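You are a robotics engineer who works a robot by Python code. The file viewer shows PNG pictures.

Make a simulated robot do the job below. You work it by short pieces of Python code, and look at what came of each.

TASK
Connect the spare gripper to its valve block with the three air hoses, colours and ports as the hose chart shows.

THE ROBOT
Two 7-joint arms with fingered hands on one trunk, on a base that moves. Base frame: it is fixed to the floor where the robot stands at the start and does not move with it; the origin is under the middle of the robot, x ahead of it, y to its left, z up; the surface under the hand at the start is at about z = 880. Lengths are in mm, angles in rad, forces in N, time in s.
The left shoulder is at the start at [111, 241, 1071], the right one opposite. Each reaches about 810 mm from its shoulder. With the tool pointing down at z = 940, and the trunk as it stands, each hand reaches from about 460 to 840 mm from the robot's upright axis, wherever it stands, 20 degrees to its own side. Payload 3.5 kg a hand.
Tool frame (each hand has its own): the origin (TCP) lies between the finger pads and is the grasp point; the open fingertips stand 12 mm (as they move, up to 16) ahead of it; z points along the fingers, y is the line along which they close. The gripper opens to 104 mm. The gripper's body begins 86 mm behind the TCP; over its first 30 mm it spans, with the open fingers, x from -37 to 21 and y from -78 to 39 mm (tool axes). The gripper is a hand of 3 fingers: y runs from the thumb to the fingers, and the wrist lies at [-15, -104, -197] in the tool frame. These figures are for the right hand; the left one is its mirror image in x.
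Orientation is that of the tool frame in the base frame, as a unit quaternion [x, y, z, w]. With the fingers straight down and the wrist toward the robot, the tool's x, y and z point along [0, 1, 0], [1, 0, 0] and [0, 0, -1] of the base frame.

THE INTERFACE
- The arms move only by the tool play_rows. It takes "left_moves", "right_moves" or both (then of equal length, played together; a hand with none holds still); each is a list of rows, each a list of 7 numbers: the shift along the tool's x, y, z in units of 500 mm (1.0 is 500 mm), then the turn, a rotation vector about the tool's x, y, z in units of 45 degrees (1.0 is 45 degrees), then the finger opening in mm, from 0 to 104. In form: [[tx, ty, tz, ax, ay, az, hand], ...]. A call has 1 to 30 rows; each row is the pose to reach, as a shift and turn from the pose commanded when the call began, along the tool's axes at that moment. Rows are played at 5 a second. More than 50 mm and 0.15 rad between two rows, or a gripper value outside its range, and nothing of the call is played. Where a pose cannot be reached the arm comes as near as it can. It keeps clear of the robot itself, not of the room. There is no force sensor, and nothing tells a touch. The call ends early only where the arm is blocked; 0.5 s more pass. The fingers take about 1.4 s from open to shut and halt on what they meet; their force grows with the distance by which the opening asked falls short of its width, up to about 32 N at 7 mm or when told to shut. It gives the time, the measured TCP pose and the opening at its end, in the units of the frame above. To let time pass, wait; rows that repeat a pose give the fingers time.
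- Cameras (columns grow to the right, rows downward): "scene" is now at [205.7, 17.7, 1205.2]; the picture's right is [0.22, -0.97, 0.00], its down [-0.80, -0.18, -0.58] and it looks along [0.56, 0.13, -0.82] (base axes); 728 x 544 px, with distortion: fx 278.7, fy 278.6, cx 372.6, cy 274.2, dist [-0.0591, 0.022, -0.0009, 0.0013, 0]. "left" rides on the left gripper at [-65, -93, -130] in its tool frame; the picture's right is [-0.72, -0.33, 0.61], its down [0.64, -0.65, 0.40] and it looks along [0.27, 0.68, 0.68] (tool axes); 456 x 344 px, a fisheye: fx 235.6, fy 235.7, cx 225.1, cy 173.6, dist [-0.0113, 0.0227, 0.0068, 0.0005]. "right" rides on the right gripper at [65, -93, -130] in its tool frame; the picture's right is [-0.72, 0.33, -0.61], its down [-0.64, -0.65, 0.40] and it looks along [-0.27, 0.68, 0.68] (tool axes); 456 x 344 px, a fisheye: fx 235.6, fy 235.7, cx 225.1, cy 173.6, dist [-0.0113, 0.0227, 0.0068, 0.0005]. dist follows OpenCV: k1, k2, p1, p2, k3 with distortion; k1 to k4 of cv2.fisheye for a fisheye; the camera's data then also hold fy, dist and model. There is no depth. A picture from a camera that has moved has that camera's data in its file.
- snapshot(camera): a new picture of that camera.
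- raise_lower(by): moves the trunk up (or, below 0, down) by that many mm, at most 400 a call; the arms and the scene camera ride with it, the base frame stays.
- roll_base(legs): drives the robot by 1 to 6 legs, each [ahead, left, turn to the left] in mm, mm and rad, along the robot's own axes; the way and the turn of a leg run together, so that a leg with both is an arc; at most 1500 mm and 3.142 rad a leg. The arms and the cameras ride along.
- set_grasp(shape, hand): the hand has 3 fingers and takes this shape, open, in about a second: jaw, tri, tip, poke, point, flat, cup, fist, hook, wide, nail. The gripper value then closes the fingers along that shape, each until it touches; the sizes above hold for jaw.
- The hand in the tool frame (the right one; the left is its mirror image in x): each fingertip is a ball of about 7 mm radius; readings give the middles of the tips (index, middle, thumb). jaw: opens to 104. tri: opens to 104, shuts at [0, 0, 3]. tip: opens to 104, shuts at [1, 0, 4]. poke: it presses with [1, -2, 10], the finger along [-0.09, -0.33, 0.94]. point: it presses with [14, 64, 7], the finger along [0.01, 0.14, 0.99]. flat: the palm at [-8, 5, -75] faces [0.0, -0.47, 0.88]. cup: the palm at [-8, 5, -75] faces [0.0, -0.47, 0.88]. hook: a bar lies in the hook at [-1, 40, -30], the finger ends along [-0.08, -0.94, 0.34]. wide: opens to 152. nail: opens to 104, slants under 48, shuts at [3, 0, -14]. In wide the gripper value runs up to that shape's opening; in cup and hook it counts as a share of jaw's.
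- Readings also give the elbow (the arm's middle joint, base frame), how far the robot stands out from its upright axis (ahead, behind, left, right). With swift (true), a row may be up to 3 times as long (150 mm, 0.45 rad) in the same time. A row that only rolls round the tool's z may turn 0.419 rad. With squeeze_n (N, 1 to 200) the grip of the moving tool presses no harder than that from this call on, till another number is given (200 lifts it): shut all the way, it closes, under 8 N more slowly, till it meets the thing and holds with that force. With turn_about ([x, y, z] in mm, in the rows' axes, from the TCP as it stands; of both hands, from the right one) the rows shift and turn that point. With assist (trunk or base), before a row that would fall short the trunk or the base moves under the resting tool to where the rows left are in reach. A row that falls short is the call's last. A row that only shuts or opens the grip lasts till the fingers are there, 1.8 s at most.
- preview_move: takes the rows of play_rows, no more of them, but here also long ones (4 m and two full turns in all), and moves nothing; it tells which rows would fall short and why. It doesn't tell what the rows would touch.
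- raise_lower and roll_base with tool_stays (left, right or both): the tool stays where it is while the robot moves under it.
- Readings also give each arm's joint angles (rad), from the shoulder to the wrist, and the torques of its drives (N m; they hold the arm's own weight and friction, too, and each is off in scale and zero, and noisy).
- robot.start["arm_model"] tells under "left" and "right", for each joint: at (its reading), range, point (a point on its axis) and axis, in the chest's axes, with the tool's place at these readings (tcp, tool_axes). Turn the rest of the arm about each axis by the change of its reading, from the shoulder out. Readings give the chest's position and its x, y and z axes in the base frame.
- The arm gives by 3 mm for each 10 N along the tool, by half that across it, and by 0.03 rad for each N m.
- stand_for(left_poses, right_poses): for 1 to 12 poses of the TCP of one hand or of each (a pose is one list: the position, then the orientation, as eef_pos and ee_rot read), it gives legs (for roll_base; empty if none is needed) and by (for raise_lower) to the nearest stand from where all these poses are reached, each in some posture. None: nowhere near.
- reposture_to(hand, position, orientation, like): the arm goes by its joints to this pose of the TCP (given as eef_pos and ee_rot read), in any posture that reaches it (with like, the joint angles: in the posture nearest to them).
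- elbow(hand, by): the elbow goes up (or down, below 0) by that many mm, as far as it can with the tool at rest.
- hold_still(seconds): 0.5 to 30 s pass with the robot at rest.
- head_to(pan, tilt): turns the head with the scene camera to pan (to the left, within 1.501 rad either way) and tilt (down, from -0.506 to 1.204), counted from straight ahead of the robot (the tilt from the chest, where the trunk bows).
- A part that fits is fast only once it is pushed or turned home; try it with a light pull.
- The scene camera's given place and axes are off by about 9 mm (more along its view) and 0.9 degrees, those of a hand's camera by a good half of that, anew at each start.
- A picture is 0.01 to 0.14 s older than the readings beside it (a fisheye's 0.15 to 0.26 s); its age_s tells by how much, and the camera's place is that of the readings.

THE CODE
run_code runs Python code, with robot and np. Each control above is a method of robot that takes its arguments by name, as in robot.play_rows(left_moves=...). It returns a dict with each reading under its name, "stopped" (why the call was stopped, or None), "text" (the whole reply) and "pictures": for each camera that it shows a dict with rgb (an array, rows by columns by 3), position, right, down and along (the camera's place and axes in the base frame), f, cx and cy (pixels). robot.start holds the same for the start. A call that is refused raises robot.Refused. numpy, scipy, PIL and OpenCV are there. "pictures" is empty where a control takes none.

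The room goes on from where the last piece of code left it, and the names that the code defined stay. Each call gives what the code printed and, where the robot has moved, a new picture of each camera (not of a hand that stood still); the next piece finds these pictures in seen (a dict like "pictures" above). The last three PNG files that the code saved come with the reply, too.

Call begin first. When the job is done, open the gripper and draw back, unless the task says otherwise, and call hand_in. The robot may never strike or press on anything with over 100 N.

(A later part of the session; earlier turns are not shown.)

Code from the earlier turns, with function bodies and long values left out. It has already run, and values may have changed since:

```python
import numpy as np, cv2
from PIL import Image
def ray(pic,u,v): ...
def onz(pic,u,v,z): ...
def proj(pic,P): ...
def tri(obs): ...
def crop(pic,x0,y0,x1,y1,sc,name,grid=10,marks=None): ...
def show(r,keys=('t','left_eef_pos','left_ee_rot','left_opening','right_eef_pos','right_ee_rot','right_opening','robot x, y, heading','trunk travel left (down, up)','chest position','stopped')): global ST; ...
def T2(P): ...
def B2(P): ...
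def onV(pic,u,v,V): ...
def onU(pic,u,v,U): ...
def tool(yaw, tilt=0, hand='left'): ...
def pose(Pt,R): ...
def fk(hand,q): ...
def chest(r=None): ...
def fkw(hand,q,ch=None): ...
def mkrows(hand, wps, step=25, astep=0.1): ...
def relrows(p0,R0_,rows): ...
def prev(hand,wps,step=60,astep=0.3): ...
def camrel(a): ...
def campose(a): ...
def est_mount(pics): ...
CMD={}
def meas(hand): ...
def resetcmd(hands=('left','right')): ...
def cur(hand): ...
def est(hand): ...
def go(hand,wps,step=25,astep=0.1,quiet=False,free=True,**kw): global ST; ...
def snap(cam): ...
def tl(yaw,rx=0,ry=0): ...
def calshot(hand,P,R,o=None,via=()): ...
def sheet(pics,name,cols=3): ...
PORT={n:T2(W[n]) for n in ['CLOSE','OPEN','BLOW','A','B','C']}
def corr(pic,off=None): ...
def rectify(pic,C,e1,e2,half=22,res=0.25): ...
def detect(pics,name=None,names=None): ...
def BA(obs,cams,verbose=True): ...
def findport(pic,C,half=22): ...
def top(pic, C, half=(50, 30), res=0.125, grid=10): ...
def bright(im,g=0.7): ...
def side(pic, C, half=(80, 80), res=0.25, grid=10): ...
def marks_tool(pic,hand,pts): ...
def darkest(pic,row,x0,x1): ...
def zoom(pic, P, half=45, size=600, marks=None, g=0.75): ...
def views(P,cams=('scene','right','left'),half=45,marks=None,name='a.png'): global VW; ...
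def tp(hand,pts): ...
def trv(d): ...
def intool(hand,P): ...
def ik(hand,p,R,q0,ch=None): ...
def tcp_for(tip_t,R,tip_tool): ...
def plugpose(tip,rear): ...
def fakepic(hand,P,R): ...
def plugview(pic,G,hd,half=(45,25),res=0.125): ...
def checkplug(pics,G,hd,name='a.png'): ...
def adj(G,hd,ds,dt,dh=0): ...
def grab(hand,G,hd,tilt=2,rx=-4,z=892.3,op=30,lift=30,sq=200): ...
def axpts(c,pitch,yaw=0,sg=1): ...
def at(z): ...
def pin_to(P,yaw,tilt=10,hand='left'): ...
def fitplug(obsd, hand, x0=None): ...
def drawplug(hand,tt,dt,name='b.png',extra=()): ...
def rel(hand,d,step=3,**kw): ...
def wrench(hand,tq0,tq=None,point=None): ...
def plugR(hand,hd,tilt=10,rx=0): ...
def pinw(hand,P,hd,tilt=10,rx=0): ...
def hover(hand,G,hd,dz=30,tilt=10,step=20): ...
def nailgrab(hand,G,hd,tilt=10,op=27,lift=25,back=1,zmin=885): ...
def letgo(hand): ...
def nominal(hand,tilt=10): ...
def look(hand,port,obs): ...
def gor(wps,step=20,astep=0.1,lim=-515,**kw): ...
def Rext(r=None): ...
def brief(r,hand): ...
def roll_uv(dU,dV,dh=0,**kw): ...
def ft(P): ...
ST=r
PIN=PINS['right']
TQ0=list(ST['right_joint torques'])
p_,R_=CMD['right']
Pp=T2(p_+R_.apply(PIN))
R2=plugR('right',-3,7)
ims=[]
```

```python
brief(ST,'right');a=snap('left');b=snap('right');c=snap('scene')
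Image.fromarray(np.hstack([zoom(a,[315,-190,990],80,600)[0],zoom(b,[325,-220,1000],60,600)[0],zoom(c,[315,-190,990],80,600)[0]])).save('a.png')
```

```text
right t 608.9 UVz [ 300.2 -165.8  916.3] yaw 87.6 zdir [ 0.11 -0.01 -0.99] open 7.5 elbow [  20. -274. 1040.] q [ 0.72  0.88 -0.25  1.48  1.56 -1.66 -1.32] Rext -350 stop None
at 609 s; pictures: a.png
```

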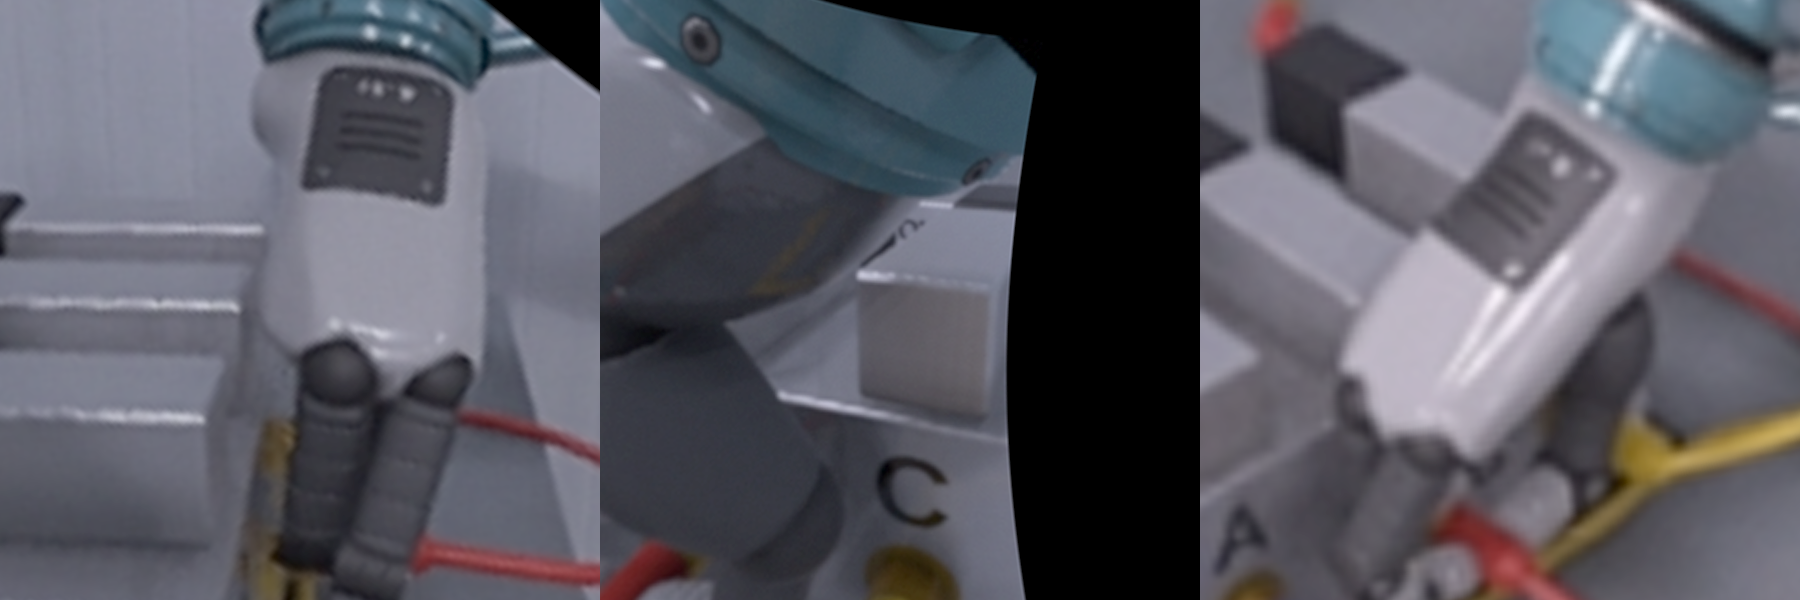

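```python
p_,R_=CMD['right'];Pp=T2(p_+R_.apply(PIN));print('pinch cmd',Pp.round(1))
R2=plugR('right',-3,9.5)
go('right',[(tcp_for(Pp+[0,0.5,-0.3],R2,PIN),R2)],step=2,astep=0.02,free=False);wrench('right',TQ0,point=PIN)
ims=[];ST.update(robot.hold_still(seconds=0.5));ims.append(look('right','B','left'));print('pinch',tp('right',PIN).round(1))
for d in ([2,0,0],):
    rel('right',d,step=1.5);F=wrench('right',TQ0,point=PIN);ST.update(robot.hold_still(seconds=0.5));ims.append(look('right','B','left'));print('pinch',tp('right',PIN).round(1))
ims.append(look('right','B','right'))
Image.fromarray(np.hstack(ims)).save('a.png')
```

```text
pinch cmd [ 302.8 -167.5  931. ]
right t 609.8 UVz [ 301.4 -163.8  915.1] yaw 87.6 zdir [ 0.16 -0.01 -0.99] open 7.6 elbow [  15. -276. 1037.] q [ 0.69  0.89 -0.23  1.52  1.55 -1.63 -1.34] Rext -352 stop None
   cmd [ 307.9 -166.3  916.8] meas [ 301.2 -164.3  914.6]
force by hand (UVz) [14.  -4.5  3.4] res [-0.9  0.1  0.5  0.6  0.1 -0.  -0.8] | full [16.85 -4.69  3.72 -0.01  0.54  0.26]
pinch [ 296.5 -165.2  928.9]
cmd [ 309.9 -166.3  916.8] meas-cmd [-6.2  1.2 -1.8] open 7.6 [[3.7, 9.9, -13.8], [-9.4, -2.0, -57.9], [2.9, -11.9, -15.2]] tq [15.52, 8.66, 7.66, 1.87, -0.98, 3.09, -0.5]
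force by hand (UVz) [15.4 -5.2  3.1] res [-0.8 -0.   0.6 -0.   0.2 -0.  -0.5] | full [16.89 -4.99  3.44 -0.1   0.3   0.13]
pinch [ 298.9 -165.9  929. ]
at 612 s; pictures: scene, right, a.png
```

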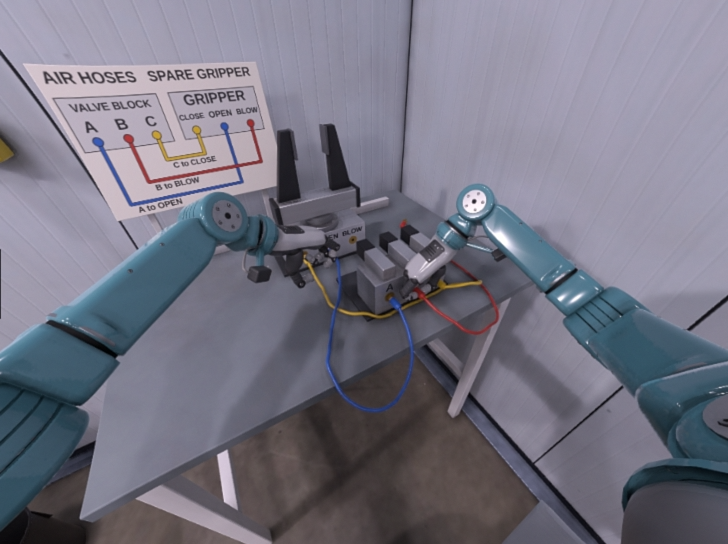

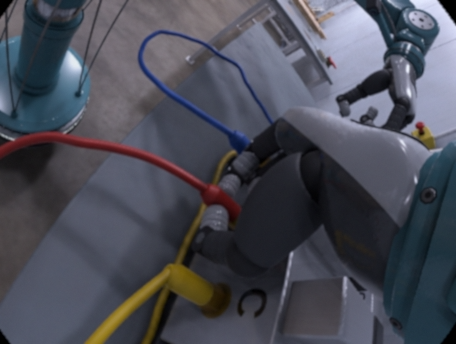

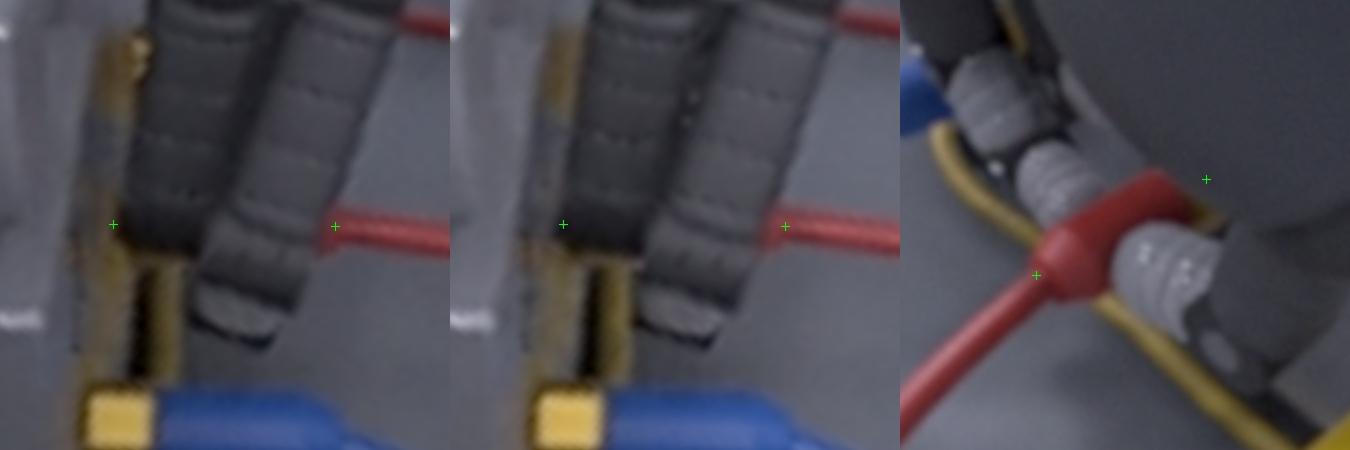

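```python
ims=[]
rel('right',[2.5,0.5,0],step=1.5);F=wrench('right',TQ0,point=PIN);ST.update(robot.hold_still(seconds=0.5));ims.append(look('right','B','left'));print('pinch',tp('right',PIN).round(1))
rel('right',[-10,1.2,-1.2],step=2);F=wrench('right',TQ0,point=PIN);ST.update(robot.hold_still(seconds=0.5));ims.append(look('right','B','left'));print('pinch',tp('right',PIN).round(1))
rel('right',[-6,0.5,-0.5],step=1.5);F=wrench('right',TQ0,point=PIN);ST.update(robot.hold_still(seconds=0.5));ims.append(look('right','B','left'));print('pinch',tp('right',PIN).round(1))
ims.append(look('right','B','right'))
Image.fromarray(np.hstack(ims)).save('a.png')
```

```text
cmd [ 312.4 -165.8  916.8] meas-cmd [-8.5  1.7 -1.4] open 7.6 [[3.7, 9.9, -13.8], [-9.4, -2.0, -57.9], [2.2, -12.6, -16.0]] tq [16.08, 7.78, 7.95, 2.5, -0.92, 3.99, -0.55]
force by hand (UVz) [19.3 -3.3  2.9] res [ 0.3 -0.5  0.4 -1.4  0.7 -0.4 -1.4] | full [16.72 -2.2   3.05 -0.26 -0.47 -0.36]
pinch [ 299.  -164.8  929.1]
cmd [ 302.4 -164.6  915.6] meas-cmd [0.9 1.  0.9] open 7.2 [[2.0, 10.8, -13.0], [-9.4, -2.0, -57.9], [3.3, -12.6, -16.3]] tq [9.74, 8.04, 4.75, 3.3, 0.84, -0.01, -0.02]
force by hand (UVz) [-1.3 -0.   2.4] res [ 2.3 -1.9 -0.3 -0.9 -0.7 -0.6  1. ] | full [-8.64 -0.08  1.19  0.18 -1.41 -0.73]
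pinch [ 297.6 -164.8  930. ]
cmd [ 296.4 -164.1  915.1] meas-cmd [5.  0.4 0. ] open 6.7 [[2.0, 10.8, -13.0], [-9.4, -2.0, -57.9], [1.6, -11.9, -15.7]] tq [6.46, 7.79, 2.81, 3.98, 1.73, -1.99, 0.3]
force by hand (UVz) [-11.6   2.1   1.6] res [ 3.  -2.3 -0.4 -1.5 -0.7 -0.8  0.9] | full [-21.4    2.24   0.03   0.19  -1.88  -1.  ]
pinch [ 296.2 -164.1  928.9]
at 617 s; pictures: scene, right, a.png
```

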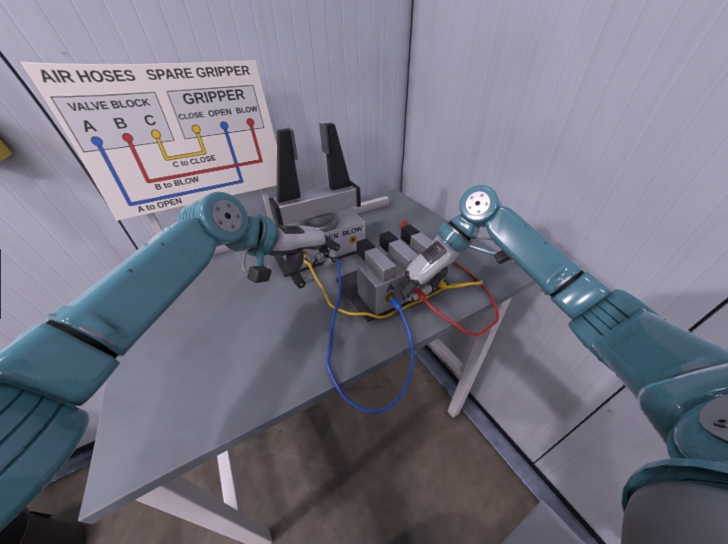

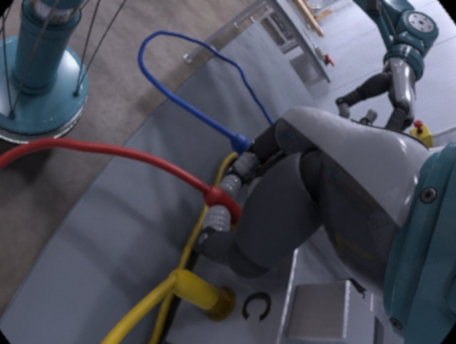

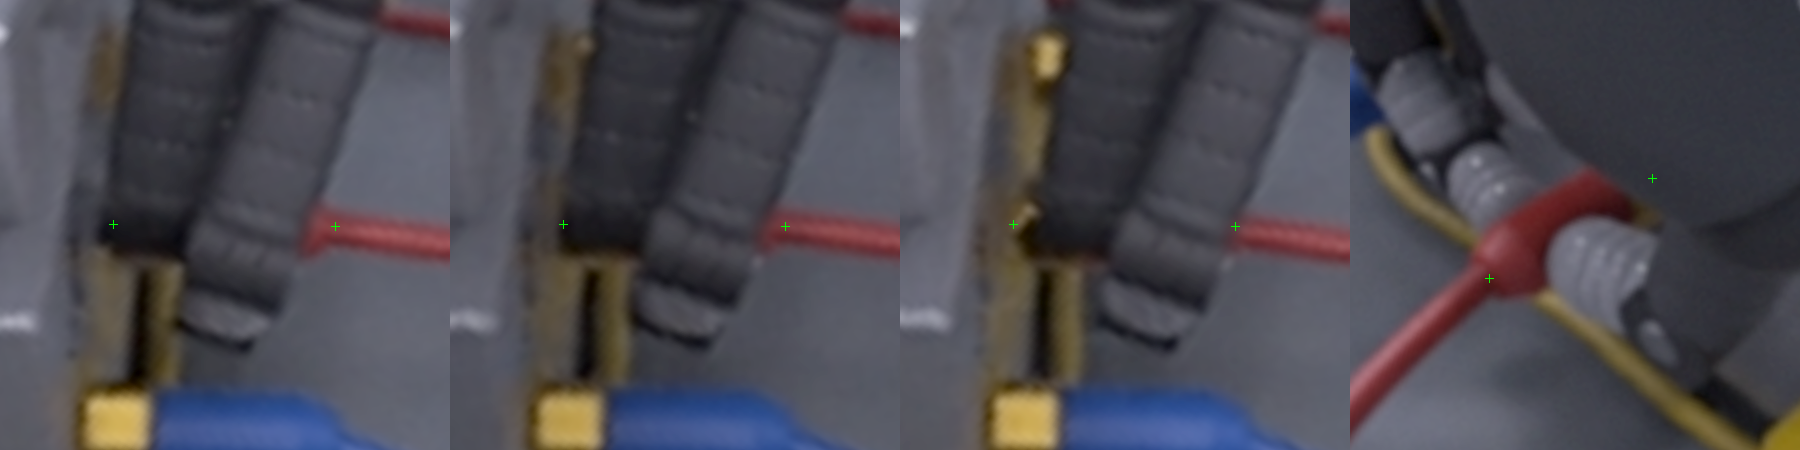

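```python
rel('right',[5,0,0],step=2.5)
go('right',[(None,None,14),(None,None,24),(None,None,24)],free=False,quiet=True)
print(ST['right_opening'],ST['right_fingertips'])
rel('right',[-6,0,8],step=5);rel('right',[-15,0,50],step=12)
resetcmd(['right'])
go('right',[(T2(CMD['right'][0])+[-20,-20,80],None,28)],step=20)
ST.update(robot.hold_still(seconds=0.5));a=snap('left');c=snap('scene')
mk=[PORT[k]+d for k in 'ABC' for d in (np.zeros(3),np.array([-39.5,0,0]))]
Image.fromarray(np.hstack([zoom(a,PORT['B']+[-20,0,0],60,700,marks=mk)[0],zoom(c,PORT['B']+[-20,0,0],100,700)[0]])).save('a.png')
```

```text
cmd [ 301.4 -164.1  915.1] meas-cmd [ 0.2 -0.2  0.8] open 6.7 [[2.0, 10.8, -13.0], [-9.4, -2.0, -57.9], [3.0, -12.5, -15.4]] tq [9.57, 7.23, 4.02, 2.84, 0.59, -0.23, 0.01]
23.7 [[2.6, 18.9, -13.0], [-9.7, -4.2, -47.4], [2.4, -19.4, -14.6]]
cmd [ 295.4 -164.1  923.1] meas-cmd [ 0.4 -1.   1. ] open 23.7 [[2.6, 18.9, -13.0], [-9.0, -4.1, -47.2], [1.5, -20.9, -14.9]] tq [9.58, 6.75, 3.85, 3.03, 0.47, 0.29, 0.03]
cmd [ 280.4 -164.1  973.1] meas-cmd [ 0.2  1.3 -0.2] open 23.7 [[2.6, 18.9, -13.0], [-9.0, -4.1, -47.2], [1.5, -20.9, -14.9]] tq [9.48, 6.92, 4.03, 1.98, 0.49, 0.23, -0.06]
right t 623.7 UVz [ 259.4 -182.8 1052.7] yaw 87.1 zdir [ 0.16 -0.01 -0.99] open 26.3 elbow [   0. -318. 1104.] q [ 0.86  1.12 -0.19  1.69  1.83 -1.76 -1.1 ] Rext -390 stop None
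   cmd [ 260.1 -182.6 1052.9] meas [ 259.5 -182.4 1052.8]
at 624 s; pictures: scene, right, a.png
```

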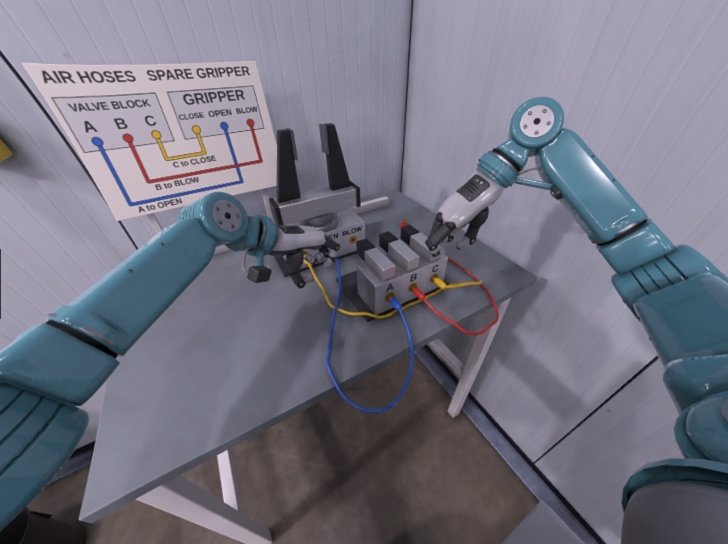

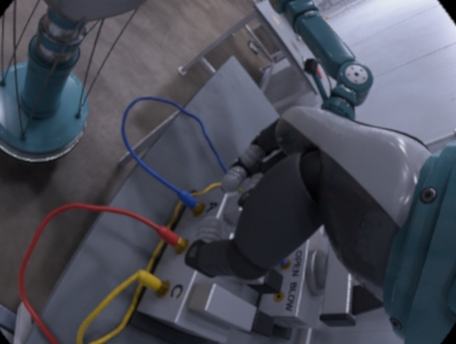

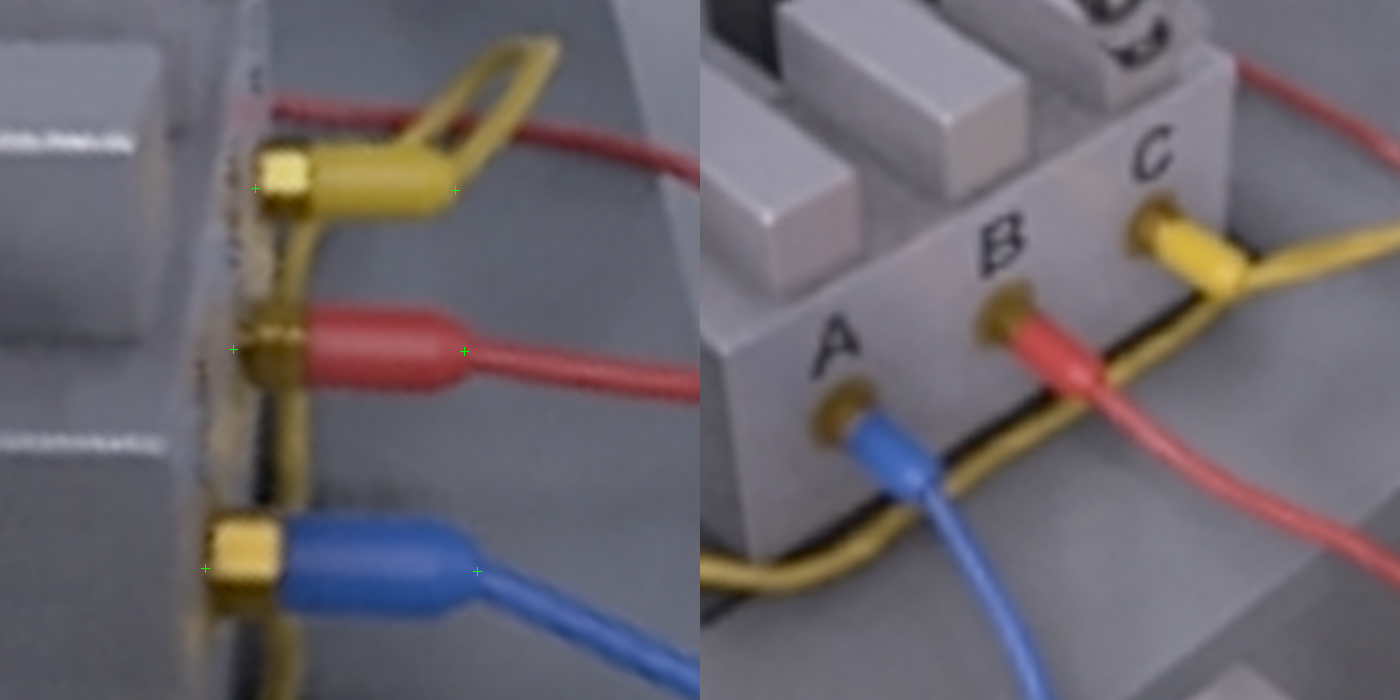

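```python
go('left',[([392,60,1060],tl(-75,-12),28),([300,300,1130],tl(-50,-6),28)],step=30)
wr=[([330,-250,1120],tl(60),28),([430,-320,1100],tl(40),28)]
prev('right',wr);gor(wr,step=25)
ST.update(robot.hold_still(seconds=0.5));rr=snap('right');s=snap('scene')
Image.fromarray(np.hstack([top(s,[500,-340,888.5],(160,200),0.6,50),top(rr,[500,-340,888.5],(160,200),0.6,50)])).save('a.png')
```

```text
left t 627.0 UVz [ 303.3  299.6 1129.8] yaw -50.1 zdir [ 0.07 -0.08 -0.99] open 28.2 elbow [  99.  637. 1228.] q [ 1.84  0.81 -1.31  1.93  1.58 -1.14  0.28] Rext -390 stop None
   cmd [ 301.   300.1 1129.8] meas [ 303.1  300.3 1129.5]
5 right hand would fall short: row 5 (row 5: the arm is stretched; short by 27.0 mm and 0.07 rad; no clear posture reaches the last pose from here; it does with the base 100.0 mm ahead and 0.0 to the left; it does with the tool turned by [0.052, -0.524, 0.0] rad about the base axes; with assist the robot looks for a place from which the rows are in reach)
right fingertips at the last pose, as now bent (base frame): [[491.0, -224.0, 1114.0], [483.0, -251.0, 1148.0], [463.0, -256.0, 1116.0]]
!! stopped/err None 27.1
t: 633.2
left_eef_pos: [246.6, 347.8, 1130.5]
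left_ee_rot: [0.905, 0.422, 0.023, 0.048]
left_opening: 28.2
left_shape: nail
left_fingertips: [[-1.3, 20.8, -13.8], [8.5, -3.1, -46.8], [-2.4, -22.0, -15.2]]
left_joint angles: [1.852, 0.813, -1.321, 1.925, 1.59, -1.138, 0.286]
left_joint torques: [11.96, -0.52, 5.75, -1.06, -0.09, 0.69, 0.15]
left_elbow: [-8.2, 643.6, 1227.3]
right_eef_pos: [455.2, -229.5, 1105.0]
right_ee_rot: [0.306, 0.952, -0.001, 0.001]
right_opening: 26.3
right_shape: nail
rig
fell short
right t 633.2 UVz [ 408.4 -305.1 1105. ] yaw 44.4 zdir [ 0. -0. -1.] open 26.3 elbow [ 122. -228. 1243.] q [ 1.84  0.7  -0.59  0.23  1.16 -1.68 -1.22] Rext -447 stop None
at 634 s; pictures: scene, right, left, a.png
```

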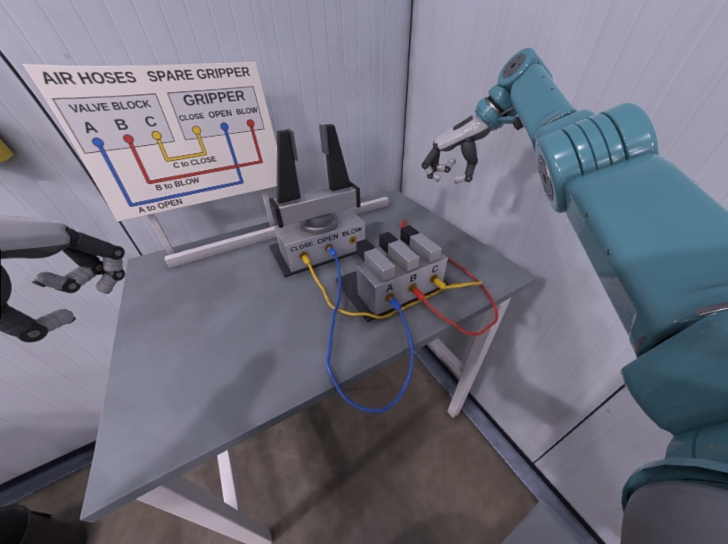

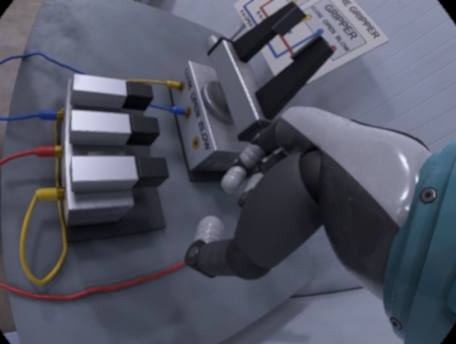

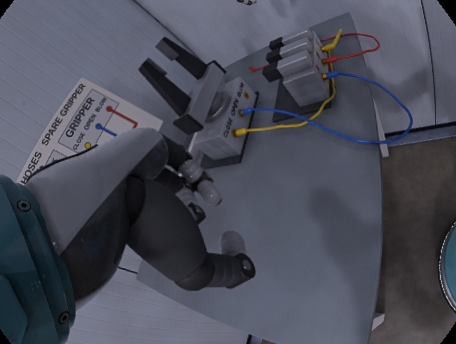

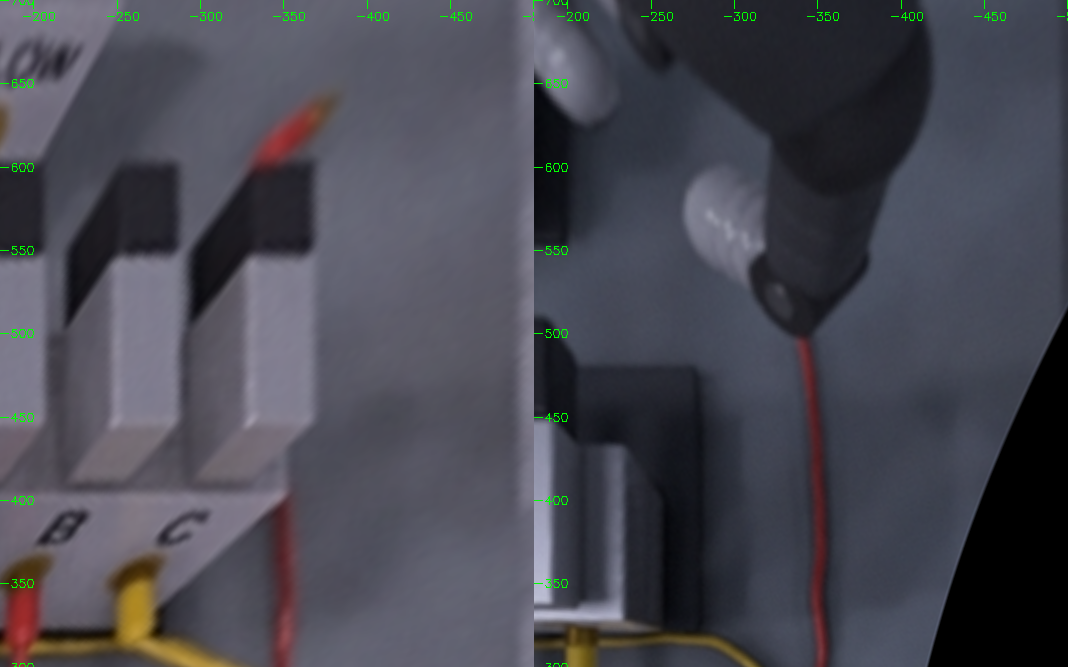

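```python
go('left',[([260,360,1130],tl(-50,-6),28)],step=30)
roll_uv(110,-70,tool_stays='right')
wr=[([520,-330,1060],tl(40),28)]
r=prev('right',wr)
if 'every row' in r['text']: gor(wr,step=25)
roll_uv(60,-70,tool_stays='right')
print(ST['chest position'])
```

```text
left t 634.7 UVz [ 261.4  362.6 1131.5] yaw -50.2 zdir [ 0.07 -0.08 -0.99] open 28.2 elbow [  43.  683. 1219.] q [ 1.83  1.06 -1.25  2.09  1.69 -1.16  0.21] Rext -447 stop None
   cmd [ 260.4  360.8 1130.4] meas [ 261.5  363.1 1131.5]
t: 637.9 | stopped: None
base [-80. 119.   0.] 0.6
left t 637.9 UVz [ 371.8  294.1 1130.7] yaw -50.2 zdir [ 0.07 -0.08 -0.99] open 28.2 elbow [ 156.  617. 1219.] q [ 1.83  1.06 -1.25  2.09  1.69 -1.17  0.21] Rext -462 stop None
right t 637.9 UVz [ 408.5 -304.3 1103.9] yaw 44.3 zdir [ 0.   -0.01 -1.  ] open 26.3 elbow [ 121. -383. 1130.] q [ 1.07  1.14 -0.24  1.55  1.59 -1.72 -0.5 ] Rext -462 stop None
3 every row is in reach
right fingertips at the last pose, as now bent (base frame): [[581.0, -217.0, 1073.0], [573.0, -244.0, 1107.0], [553.0, -249.0, 1075.0]]
right t 641.3 UVz [ 519.9 -328.2 1057.8] yaw 40.0 zdir [ 0.  0. -1.] open 26.3 elbow [ 205. -332. 1142.] q [ 1.38  0.84 -0.45  0.93  1.3  -1.62 -0.79] Rext -469 stop None
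t: 643.9 | stopped: None
base [-18.  54.   0.] 0.7
left t 643.9 UVz [ 430.8  226.  1131. ] yaw -50.0 zdir [ 0.07 -0.08 -0.99] open 28.2 elbow [ 214.  550. 1218.] q [ 1.83  1.06 -1.25  2.09  1.69 -1.17  0.21] Rext -501 stop None
right t 643.9 UVz [ 520.5 -327.7 1059.2] yaw 40.1 zdir [ 0. -0. -1.] open 26.3 elbow [ 216. -425. 1105.] q [ 1.07  0.98 -0.33  1.53  1.41 -1.6  -0.4 ] Rext -501 stop None
[20.3, 60.7, 1191.1]
at 644 s; pictures: scene, right, left
```

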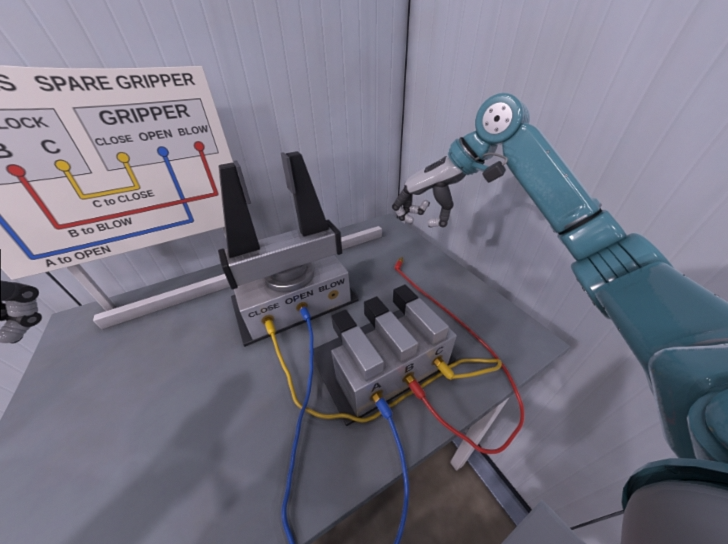

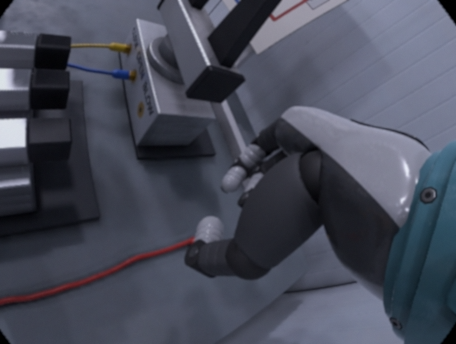

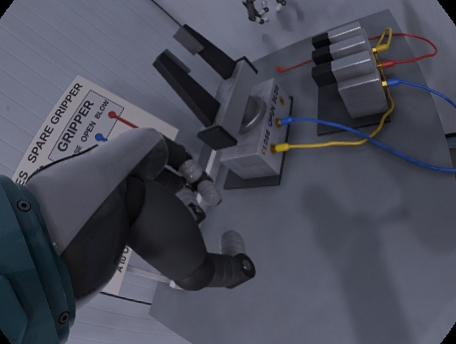

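```python
wr=[([645,-335,1000],tl(35),28)]
r=prev('right',wr)
if 'every row' in r['text']: gor(wr,step=25)
ST.update(robot.hold_still(seconds=0.5));rr=snap('right');s=snap('scene')
Image.fromarray(np.hstack([top(s,[610,-355,888.5],(60,60),0.2,10),top(rr,[610,-355,888.5],(60,60),0.2,10)])).save('a.png')
```

```text
3 every row is in reach
right fingertips at the last pose, as now bent (base frame): [[707.0, -201.0, 1013.0], [697.0, -227.0, 1047.0], [677.0, -230.0, 1015.0]]
right t 646.5 UVz [ 646.9 -336.9 1001.1] yaw 34.8 zdir [-0.    0.01 -1.  ] open 26.3 elbow [ 302. -345. 1132.] q [ 1.39  0.63 -0.51  0.74  1.16 -1.41 -0.74] Rext -470 stop None
at 647 s; pictures: scene, right, a.png
```

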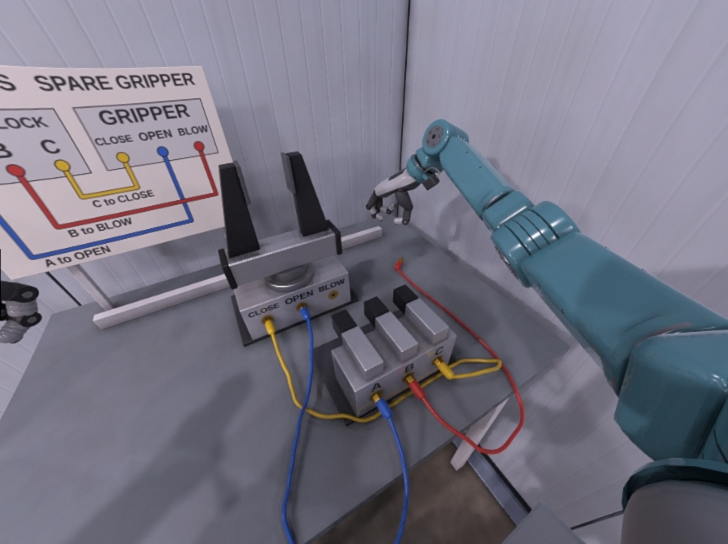

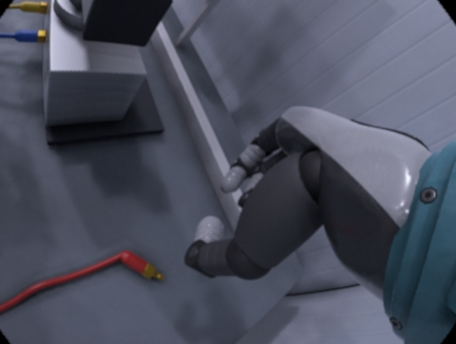

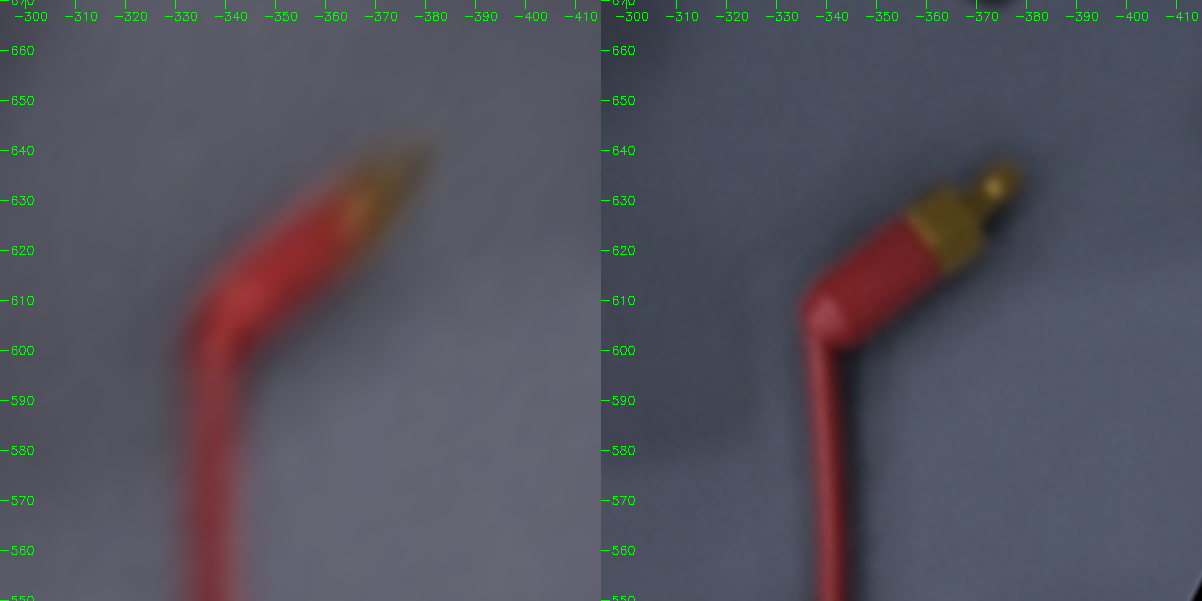

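```python
G,hd,L=plugpose([636,-378],[602.5,-336.5]);G[2]=888.5;print(G,hd,L)
r=prev('right',[pinw('right',G+[0,0,30],hd,7),pinw('right',G+[0,0,-3],hd,7)])
if 'every row' in r['text']:
    gor([pinw('right',G+[0,0,60],hd,7)+(27,)],step=20)
    hover('right',G,hd,tilt=7)
```

```text
[ 612.76 -349.21  888.5 ] -51.088528154195174 53.33385416412356
3 every row is in reach
right fingertips at the last pose, as now bent (base frame): [[678.0, -221.0, 884.0], [667.0, -244.0, 919.0], [650.0, -252.0, 886.0]]
right t 648.7 UVz [ 615.  -351.6  935.1] yaw 39.2 zdir [ 0.08 -0.09 -0.99] open 26.3 elbow [ 255. -377. 1074.] q [ 1.08  0.76 -0.46  1.08  1.19 -1.29 -0.76] Rext -470 stop None
right t 649.4 UVz [ 613.7 -351.4  904.5] yaw 39.1 zdir [ 0.08 -0.09 -0.99] open 26.3 elbow [ 252. -376. 1064.] q [ 1.03  0.74 -0.45  1.04  1.19 -1.23 -0.8 ] Rext -471 stop None
   cmd [ 615.4 -351.3  904.5] meas [ 613.7 -351.7  905.1]
at 650 s; pictures: scene, right, a.png
```

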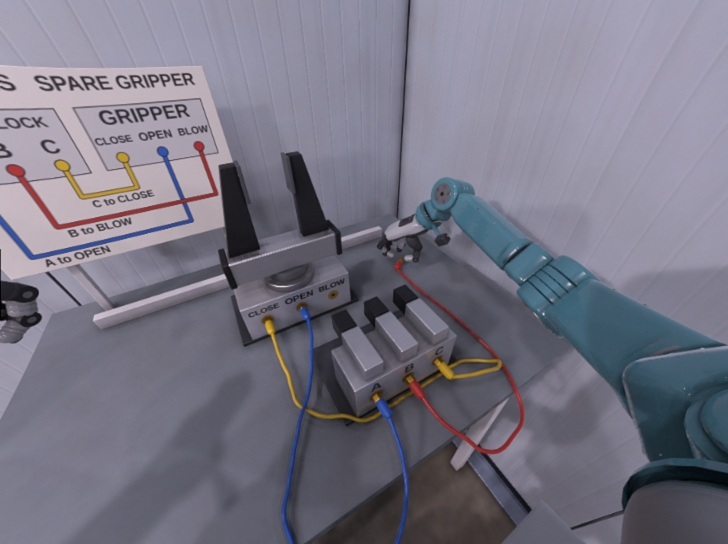

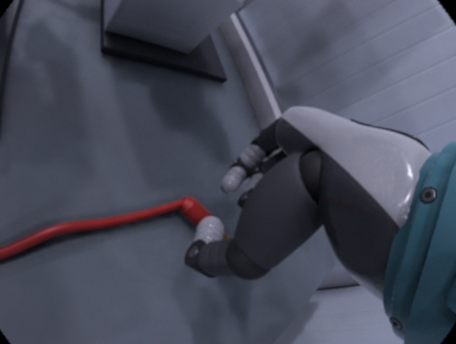

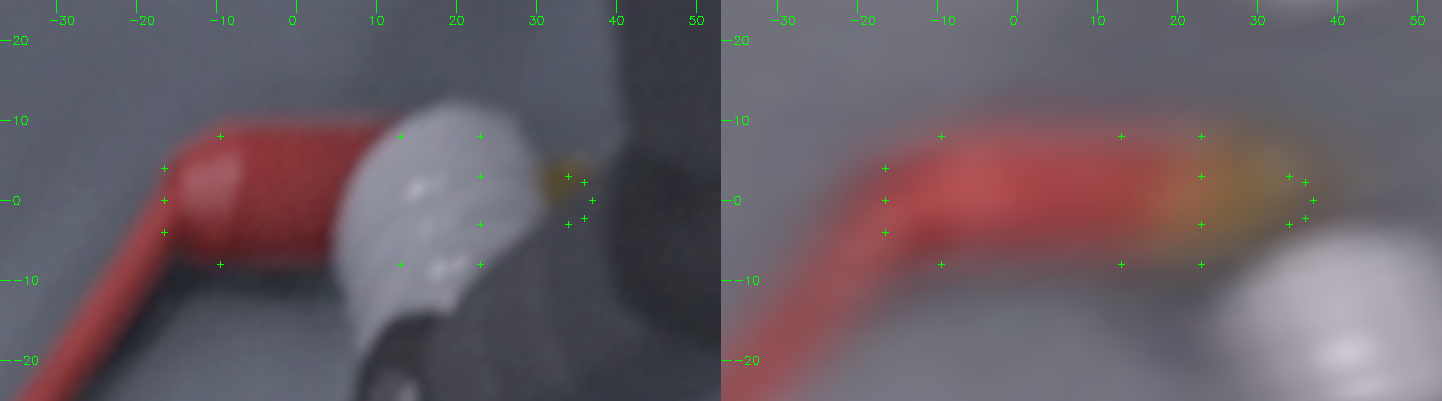

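```python
G,hd=adj(G,hd,0.5,1.0,0.5)
nailgrab('right',G,hd,tilt=7,back=1.5)
```

```text
889.5 [ 613.8 -348.8  890.7] force by hand (UVz) [ 0.7  0.3 -0.6] res [ 1.6 -0.  -1.8  0.3 -0.7 -0.1  0.8] | full [-1.79  0.11 -0.97  0.13 -0.54 -0.08]
888.0 [ 613.8 -348.2  889.2] force by hand (UVz) [ 0.6  0.2 -2. ] res [ 1.1  0.1 -1.8  1.1 -1.4  0.   2.2] | full [ 0.77 -1.21 -2.73  0.41 -0.11  0.27]
886.5 [ 613.4 -347.9  887.9] force by hand (UVz) [-0.2  0.3 -2.5] res [ 1.1 -0.2 -1.  -0.1 -0.5 -0.1  0.6] | full [-2.71  0.53 -2.6   0.01 -0.52 -0.13]
885.0 [ 613.7 -347.6  887.9] force by hand (UVz) [ 0.7  0.1 -4.5] res [ 1.6  0.2 -2.4  1.  -1.3 -0.   2.1] | full [-0.27 -1.05 -5.19  0.37 -0.33  0.18]
13.5 [[3.6, 11.7, -13.9], [-9.0, -4.1, -47.2], [2.6, -14.3, -14.9]]
right t 657.8 UVz [ 617.7 -352.2  897.4] yaw 39.4 zdir [ 0.08 -0.1  -0.99] open 7.8 elbow [ 253. -371. 1063.] q [ 1.03  0.72 -0.45  1.01  1.18 -1.22 -0.82] Rext -470 stop None
   cmd [ 616.6 -350.7  898.8] meas [ 617.  -351.7  898.1]
7.8 [[3.0, 9.4, -14.9], [-8.6, -2.7, -58.8], [2.3, -12.9, -16.0]]
at 658 s; pictures: scene, right, a.png
```

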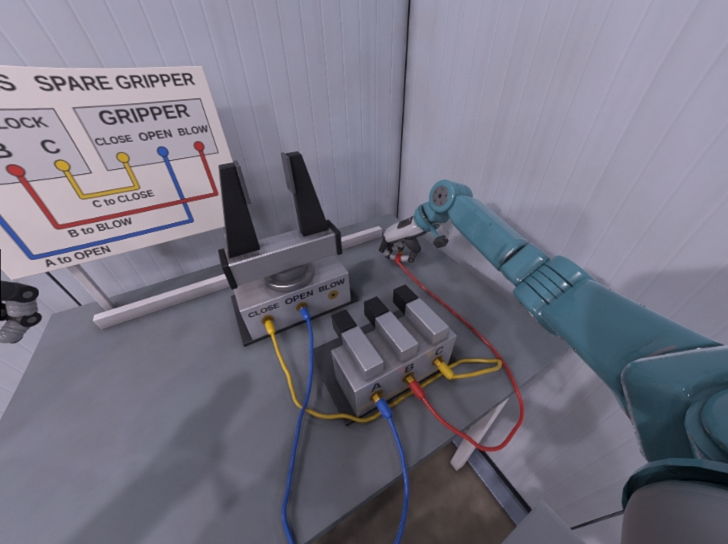

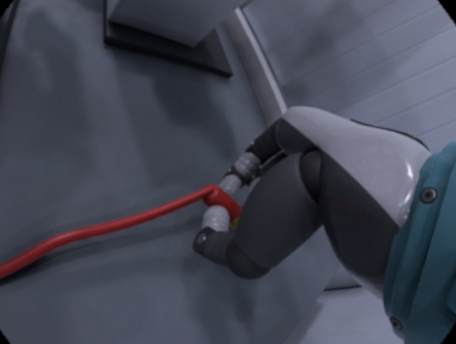

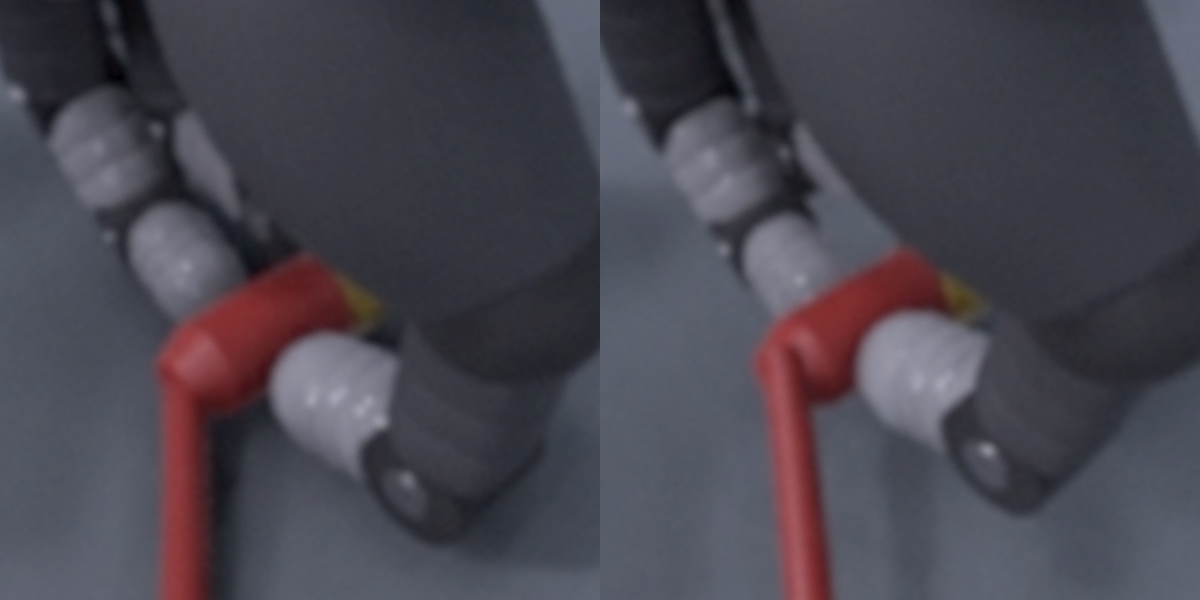

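```python
wr=[pinw('right',[580,-340,960],-45,7),pinw('right',[520,-270,970],-25,7),pinw('right',[502,-200,965],-8,7),pinw('right',[502,-141,950],-0.6,7)]
r=prev('right',wr)
if 'every row' in r['text']: gor(wr,step=15)
print(ST['right_opening'],ST['right_fingertips'])
wl=[([520,200,1080],tl(-65,-10),28),([596,135,1020],tl(-75,-12),28),([596,130,980],tl(-75,-12),28)]
r=prev('left',wl)
s=snap('scene');crop(s,220,140,540,460,3,'a.png',grid=20)
```

```text
7 every row is in reach
right fingertips at the last pose, as now bent (base frame): [[516.0, -40.0, 949.0], [525.0, -52.0, 995.0], [521.0, -63.0, 951.0]]
right t 666.6 UVz [ 508.  -140.   937.5] yaw 89.2 zdir [ 0.12 -0.   -0.99] open 8.1 elbow [ 259. -354. 1038.] q [ 0.98  0.65 -0.58  1.58  1.44 -1.54 -0.99] Rext -428 stop None
8.1 [[3.0, 9.4, -14.9], [-8.6, -2.7, -58.8], [2.7, -13.7, -14.8]]
5 every row is in reach
left fingertips at the last pose, as now bent (base frame): [[570.0, 215.0, 998.0], [566.0, 246.0, 1025.0], [552.0, 253.0, 990.0]]
at 667 s; pictures: scene, right, a.png
```

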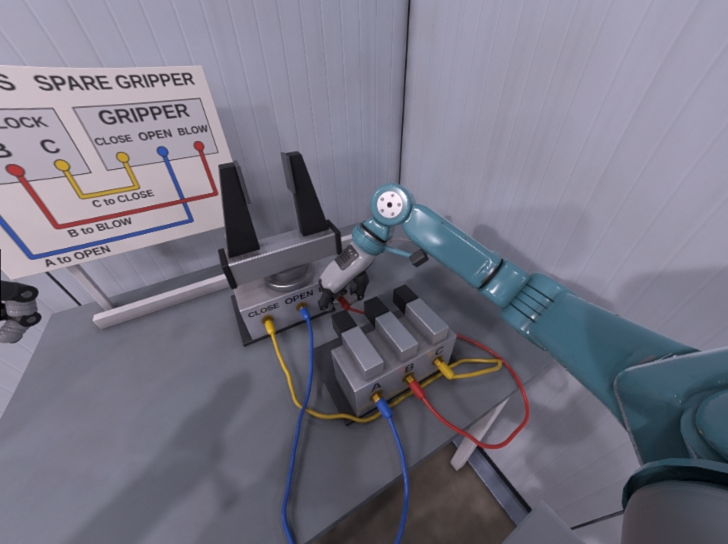

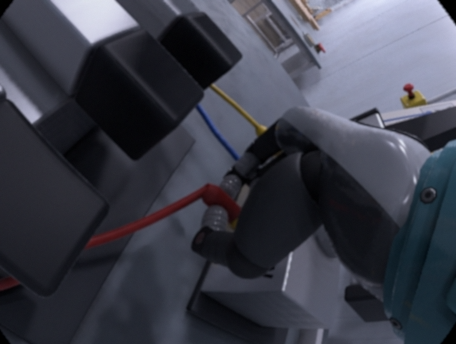

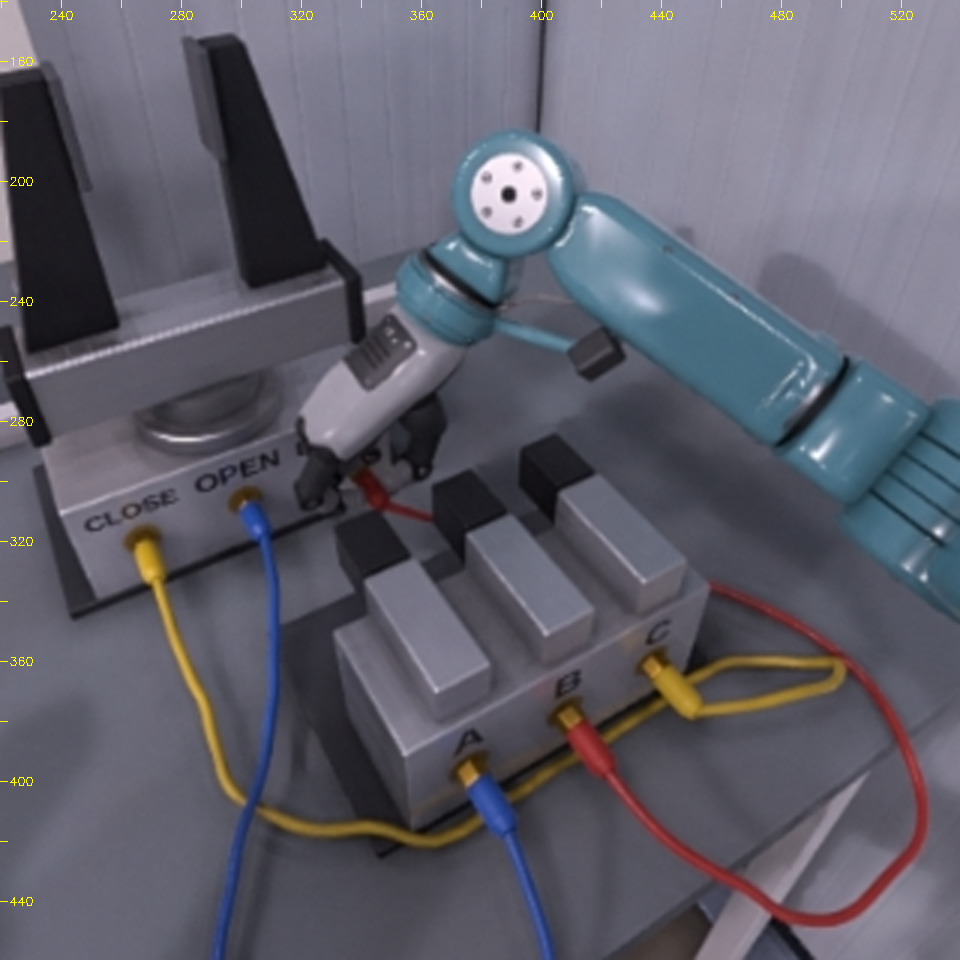

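```python
go('left',wl,step=30)
gor([pinw('right',PORT['BLOW']+[-48,0,8],-0.6,7),pinw('right',PORT['BLOW']+[-48,0,0],-0.6,7)],step=6)
print(ST['right_opening'],ST['right_fingertips'])
ST.update(robot.hold_still(seconds=0.5))
views(PORT['BLOW']+[-30,0,0],('scene','right','left'),half=45,marks=[PORT['BLOW']])
tt,dt=nominal('right',7);drawplug('right',tt,dt)
```

```text
left t 669.2 UVz [595.8 129.7 979.2] yaw -75.2 zdir [ 0.06 -0.2  -0.98] open 28.2 elbow [ 327.  399. 1130.] q [ 1.47  0.43 -1.23  1.07  1.88 -1.06 -0.87] Rext -428 stop None
   cmd [596.1 129.5 979.5] meas [596.2 129.  979. ]
right t 671.2 UVz [ 515.2 -139.3  915.3] yaw 89.2 zdir [ 0.12 -0.   -0.99] open 8.1 elbow [ 256. -344. 1033.] q [ 0.95  0.63 -0.6   1.52  1.42 -1.5  -1.05] Rext -422 stop None
8.1 [[3.0, 9.4, -14.9], [-8.6, -2.7, -58.8], [2.7, -13.7, -14.8]]
at 672 s; pictures: scene, right, left, a.png, b.png
```

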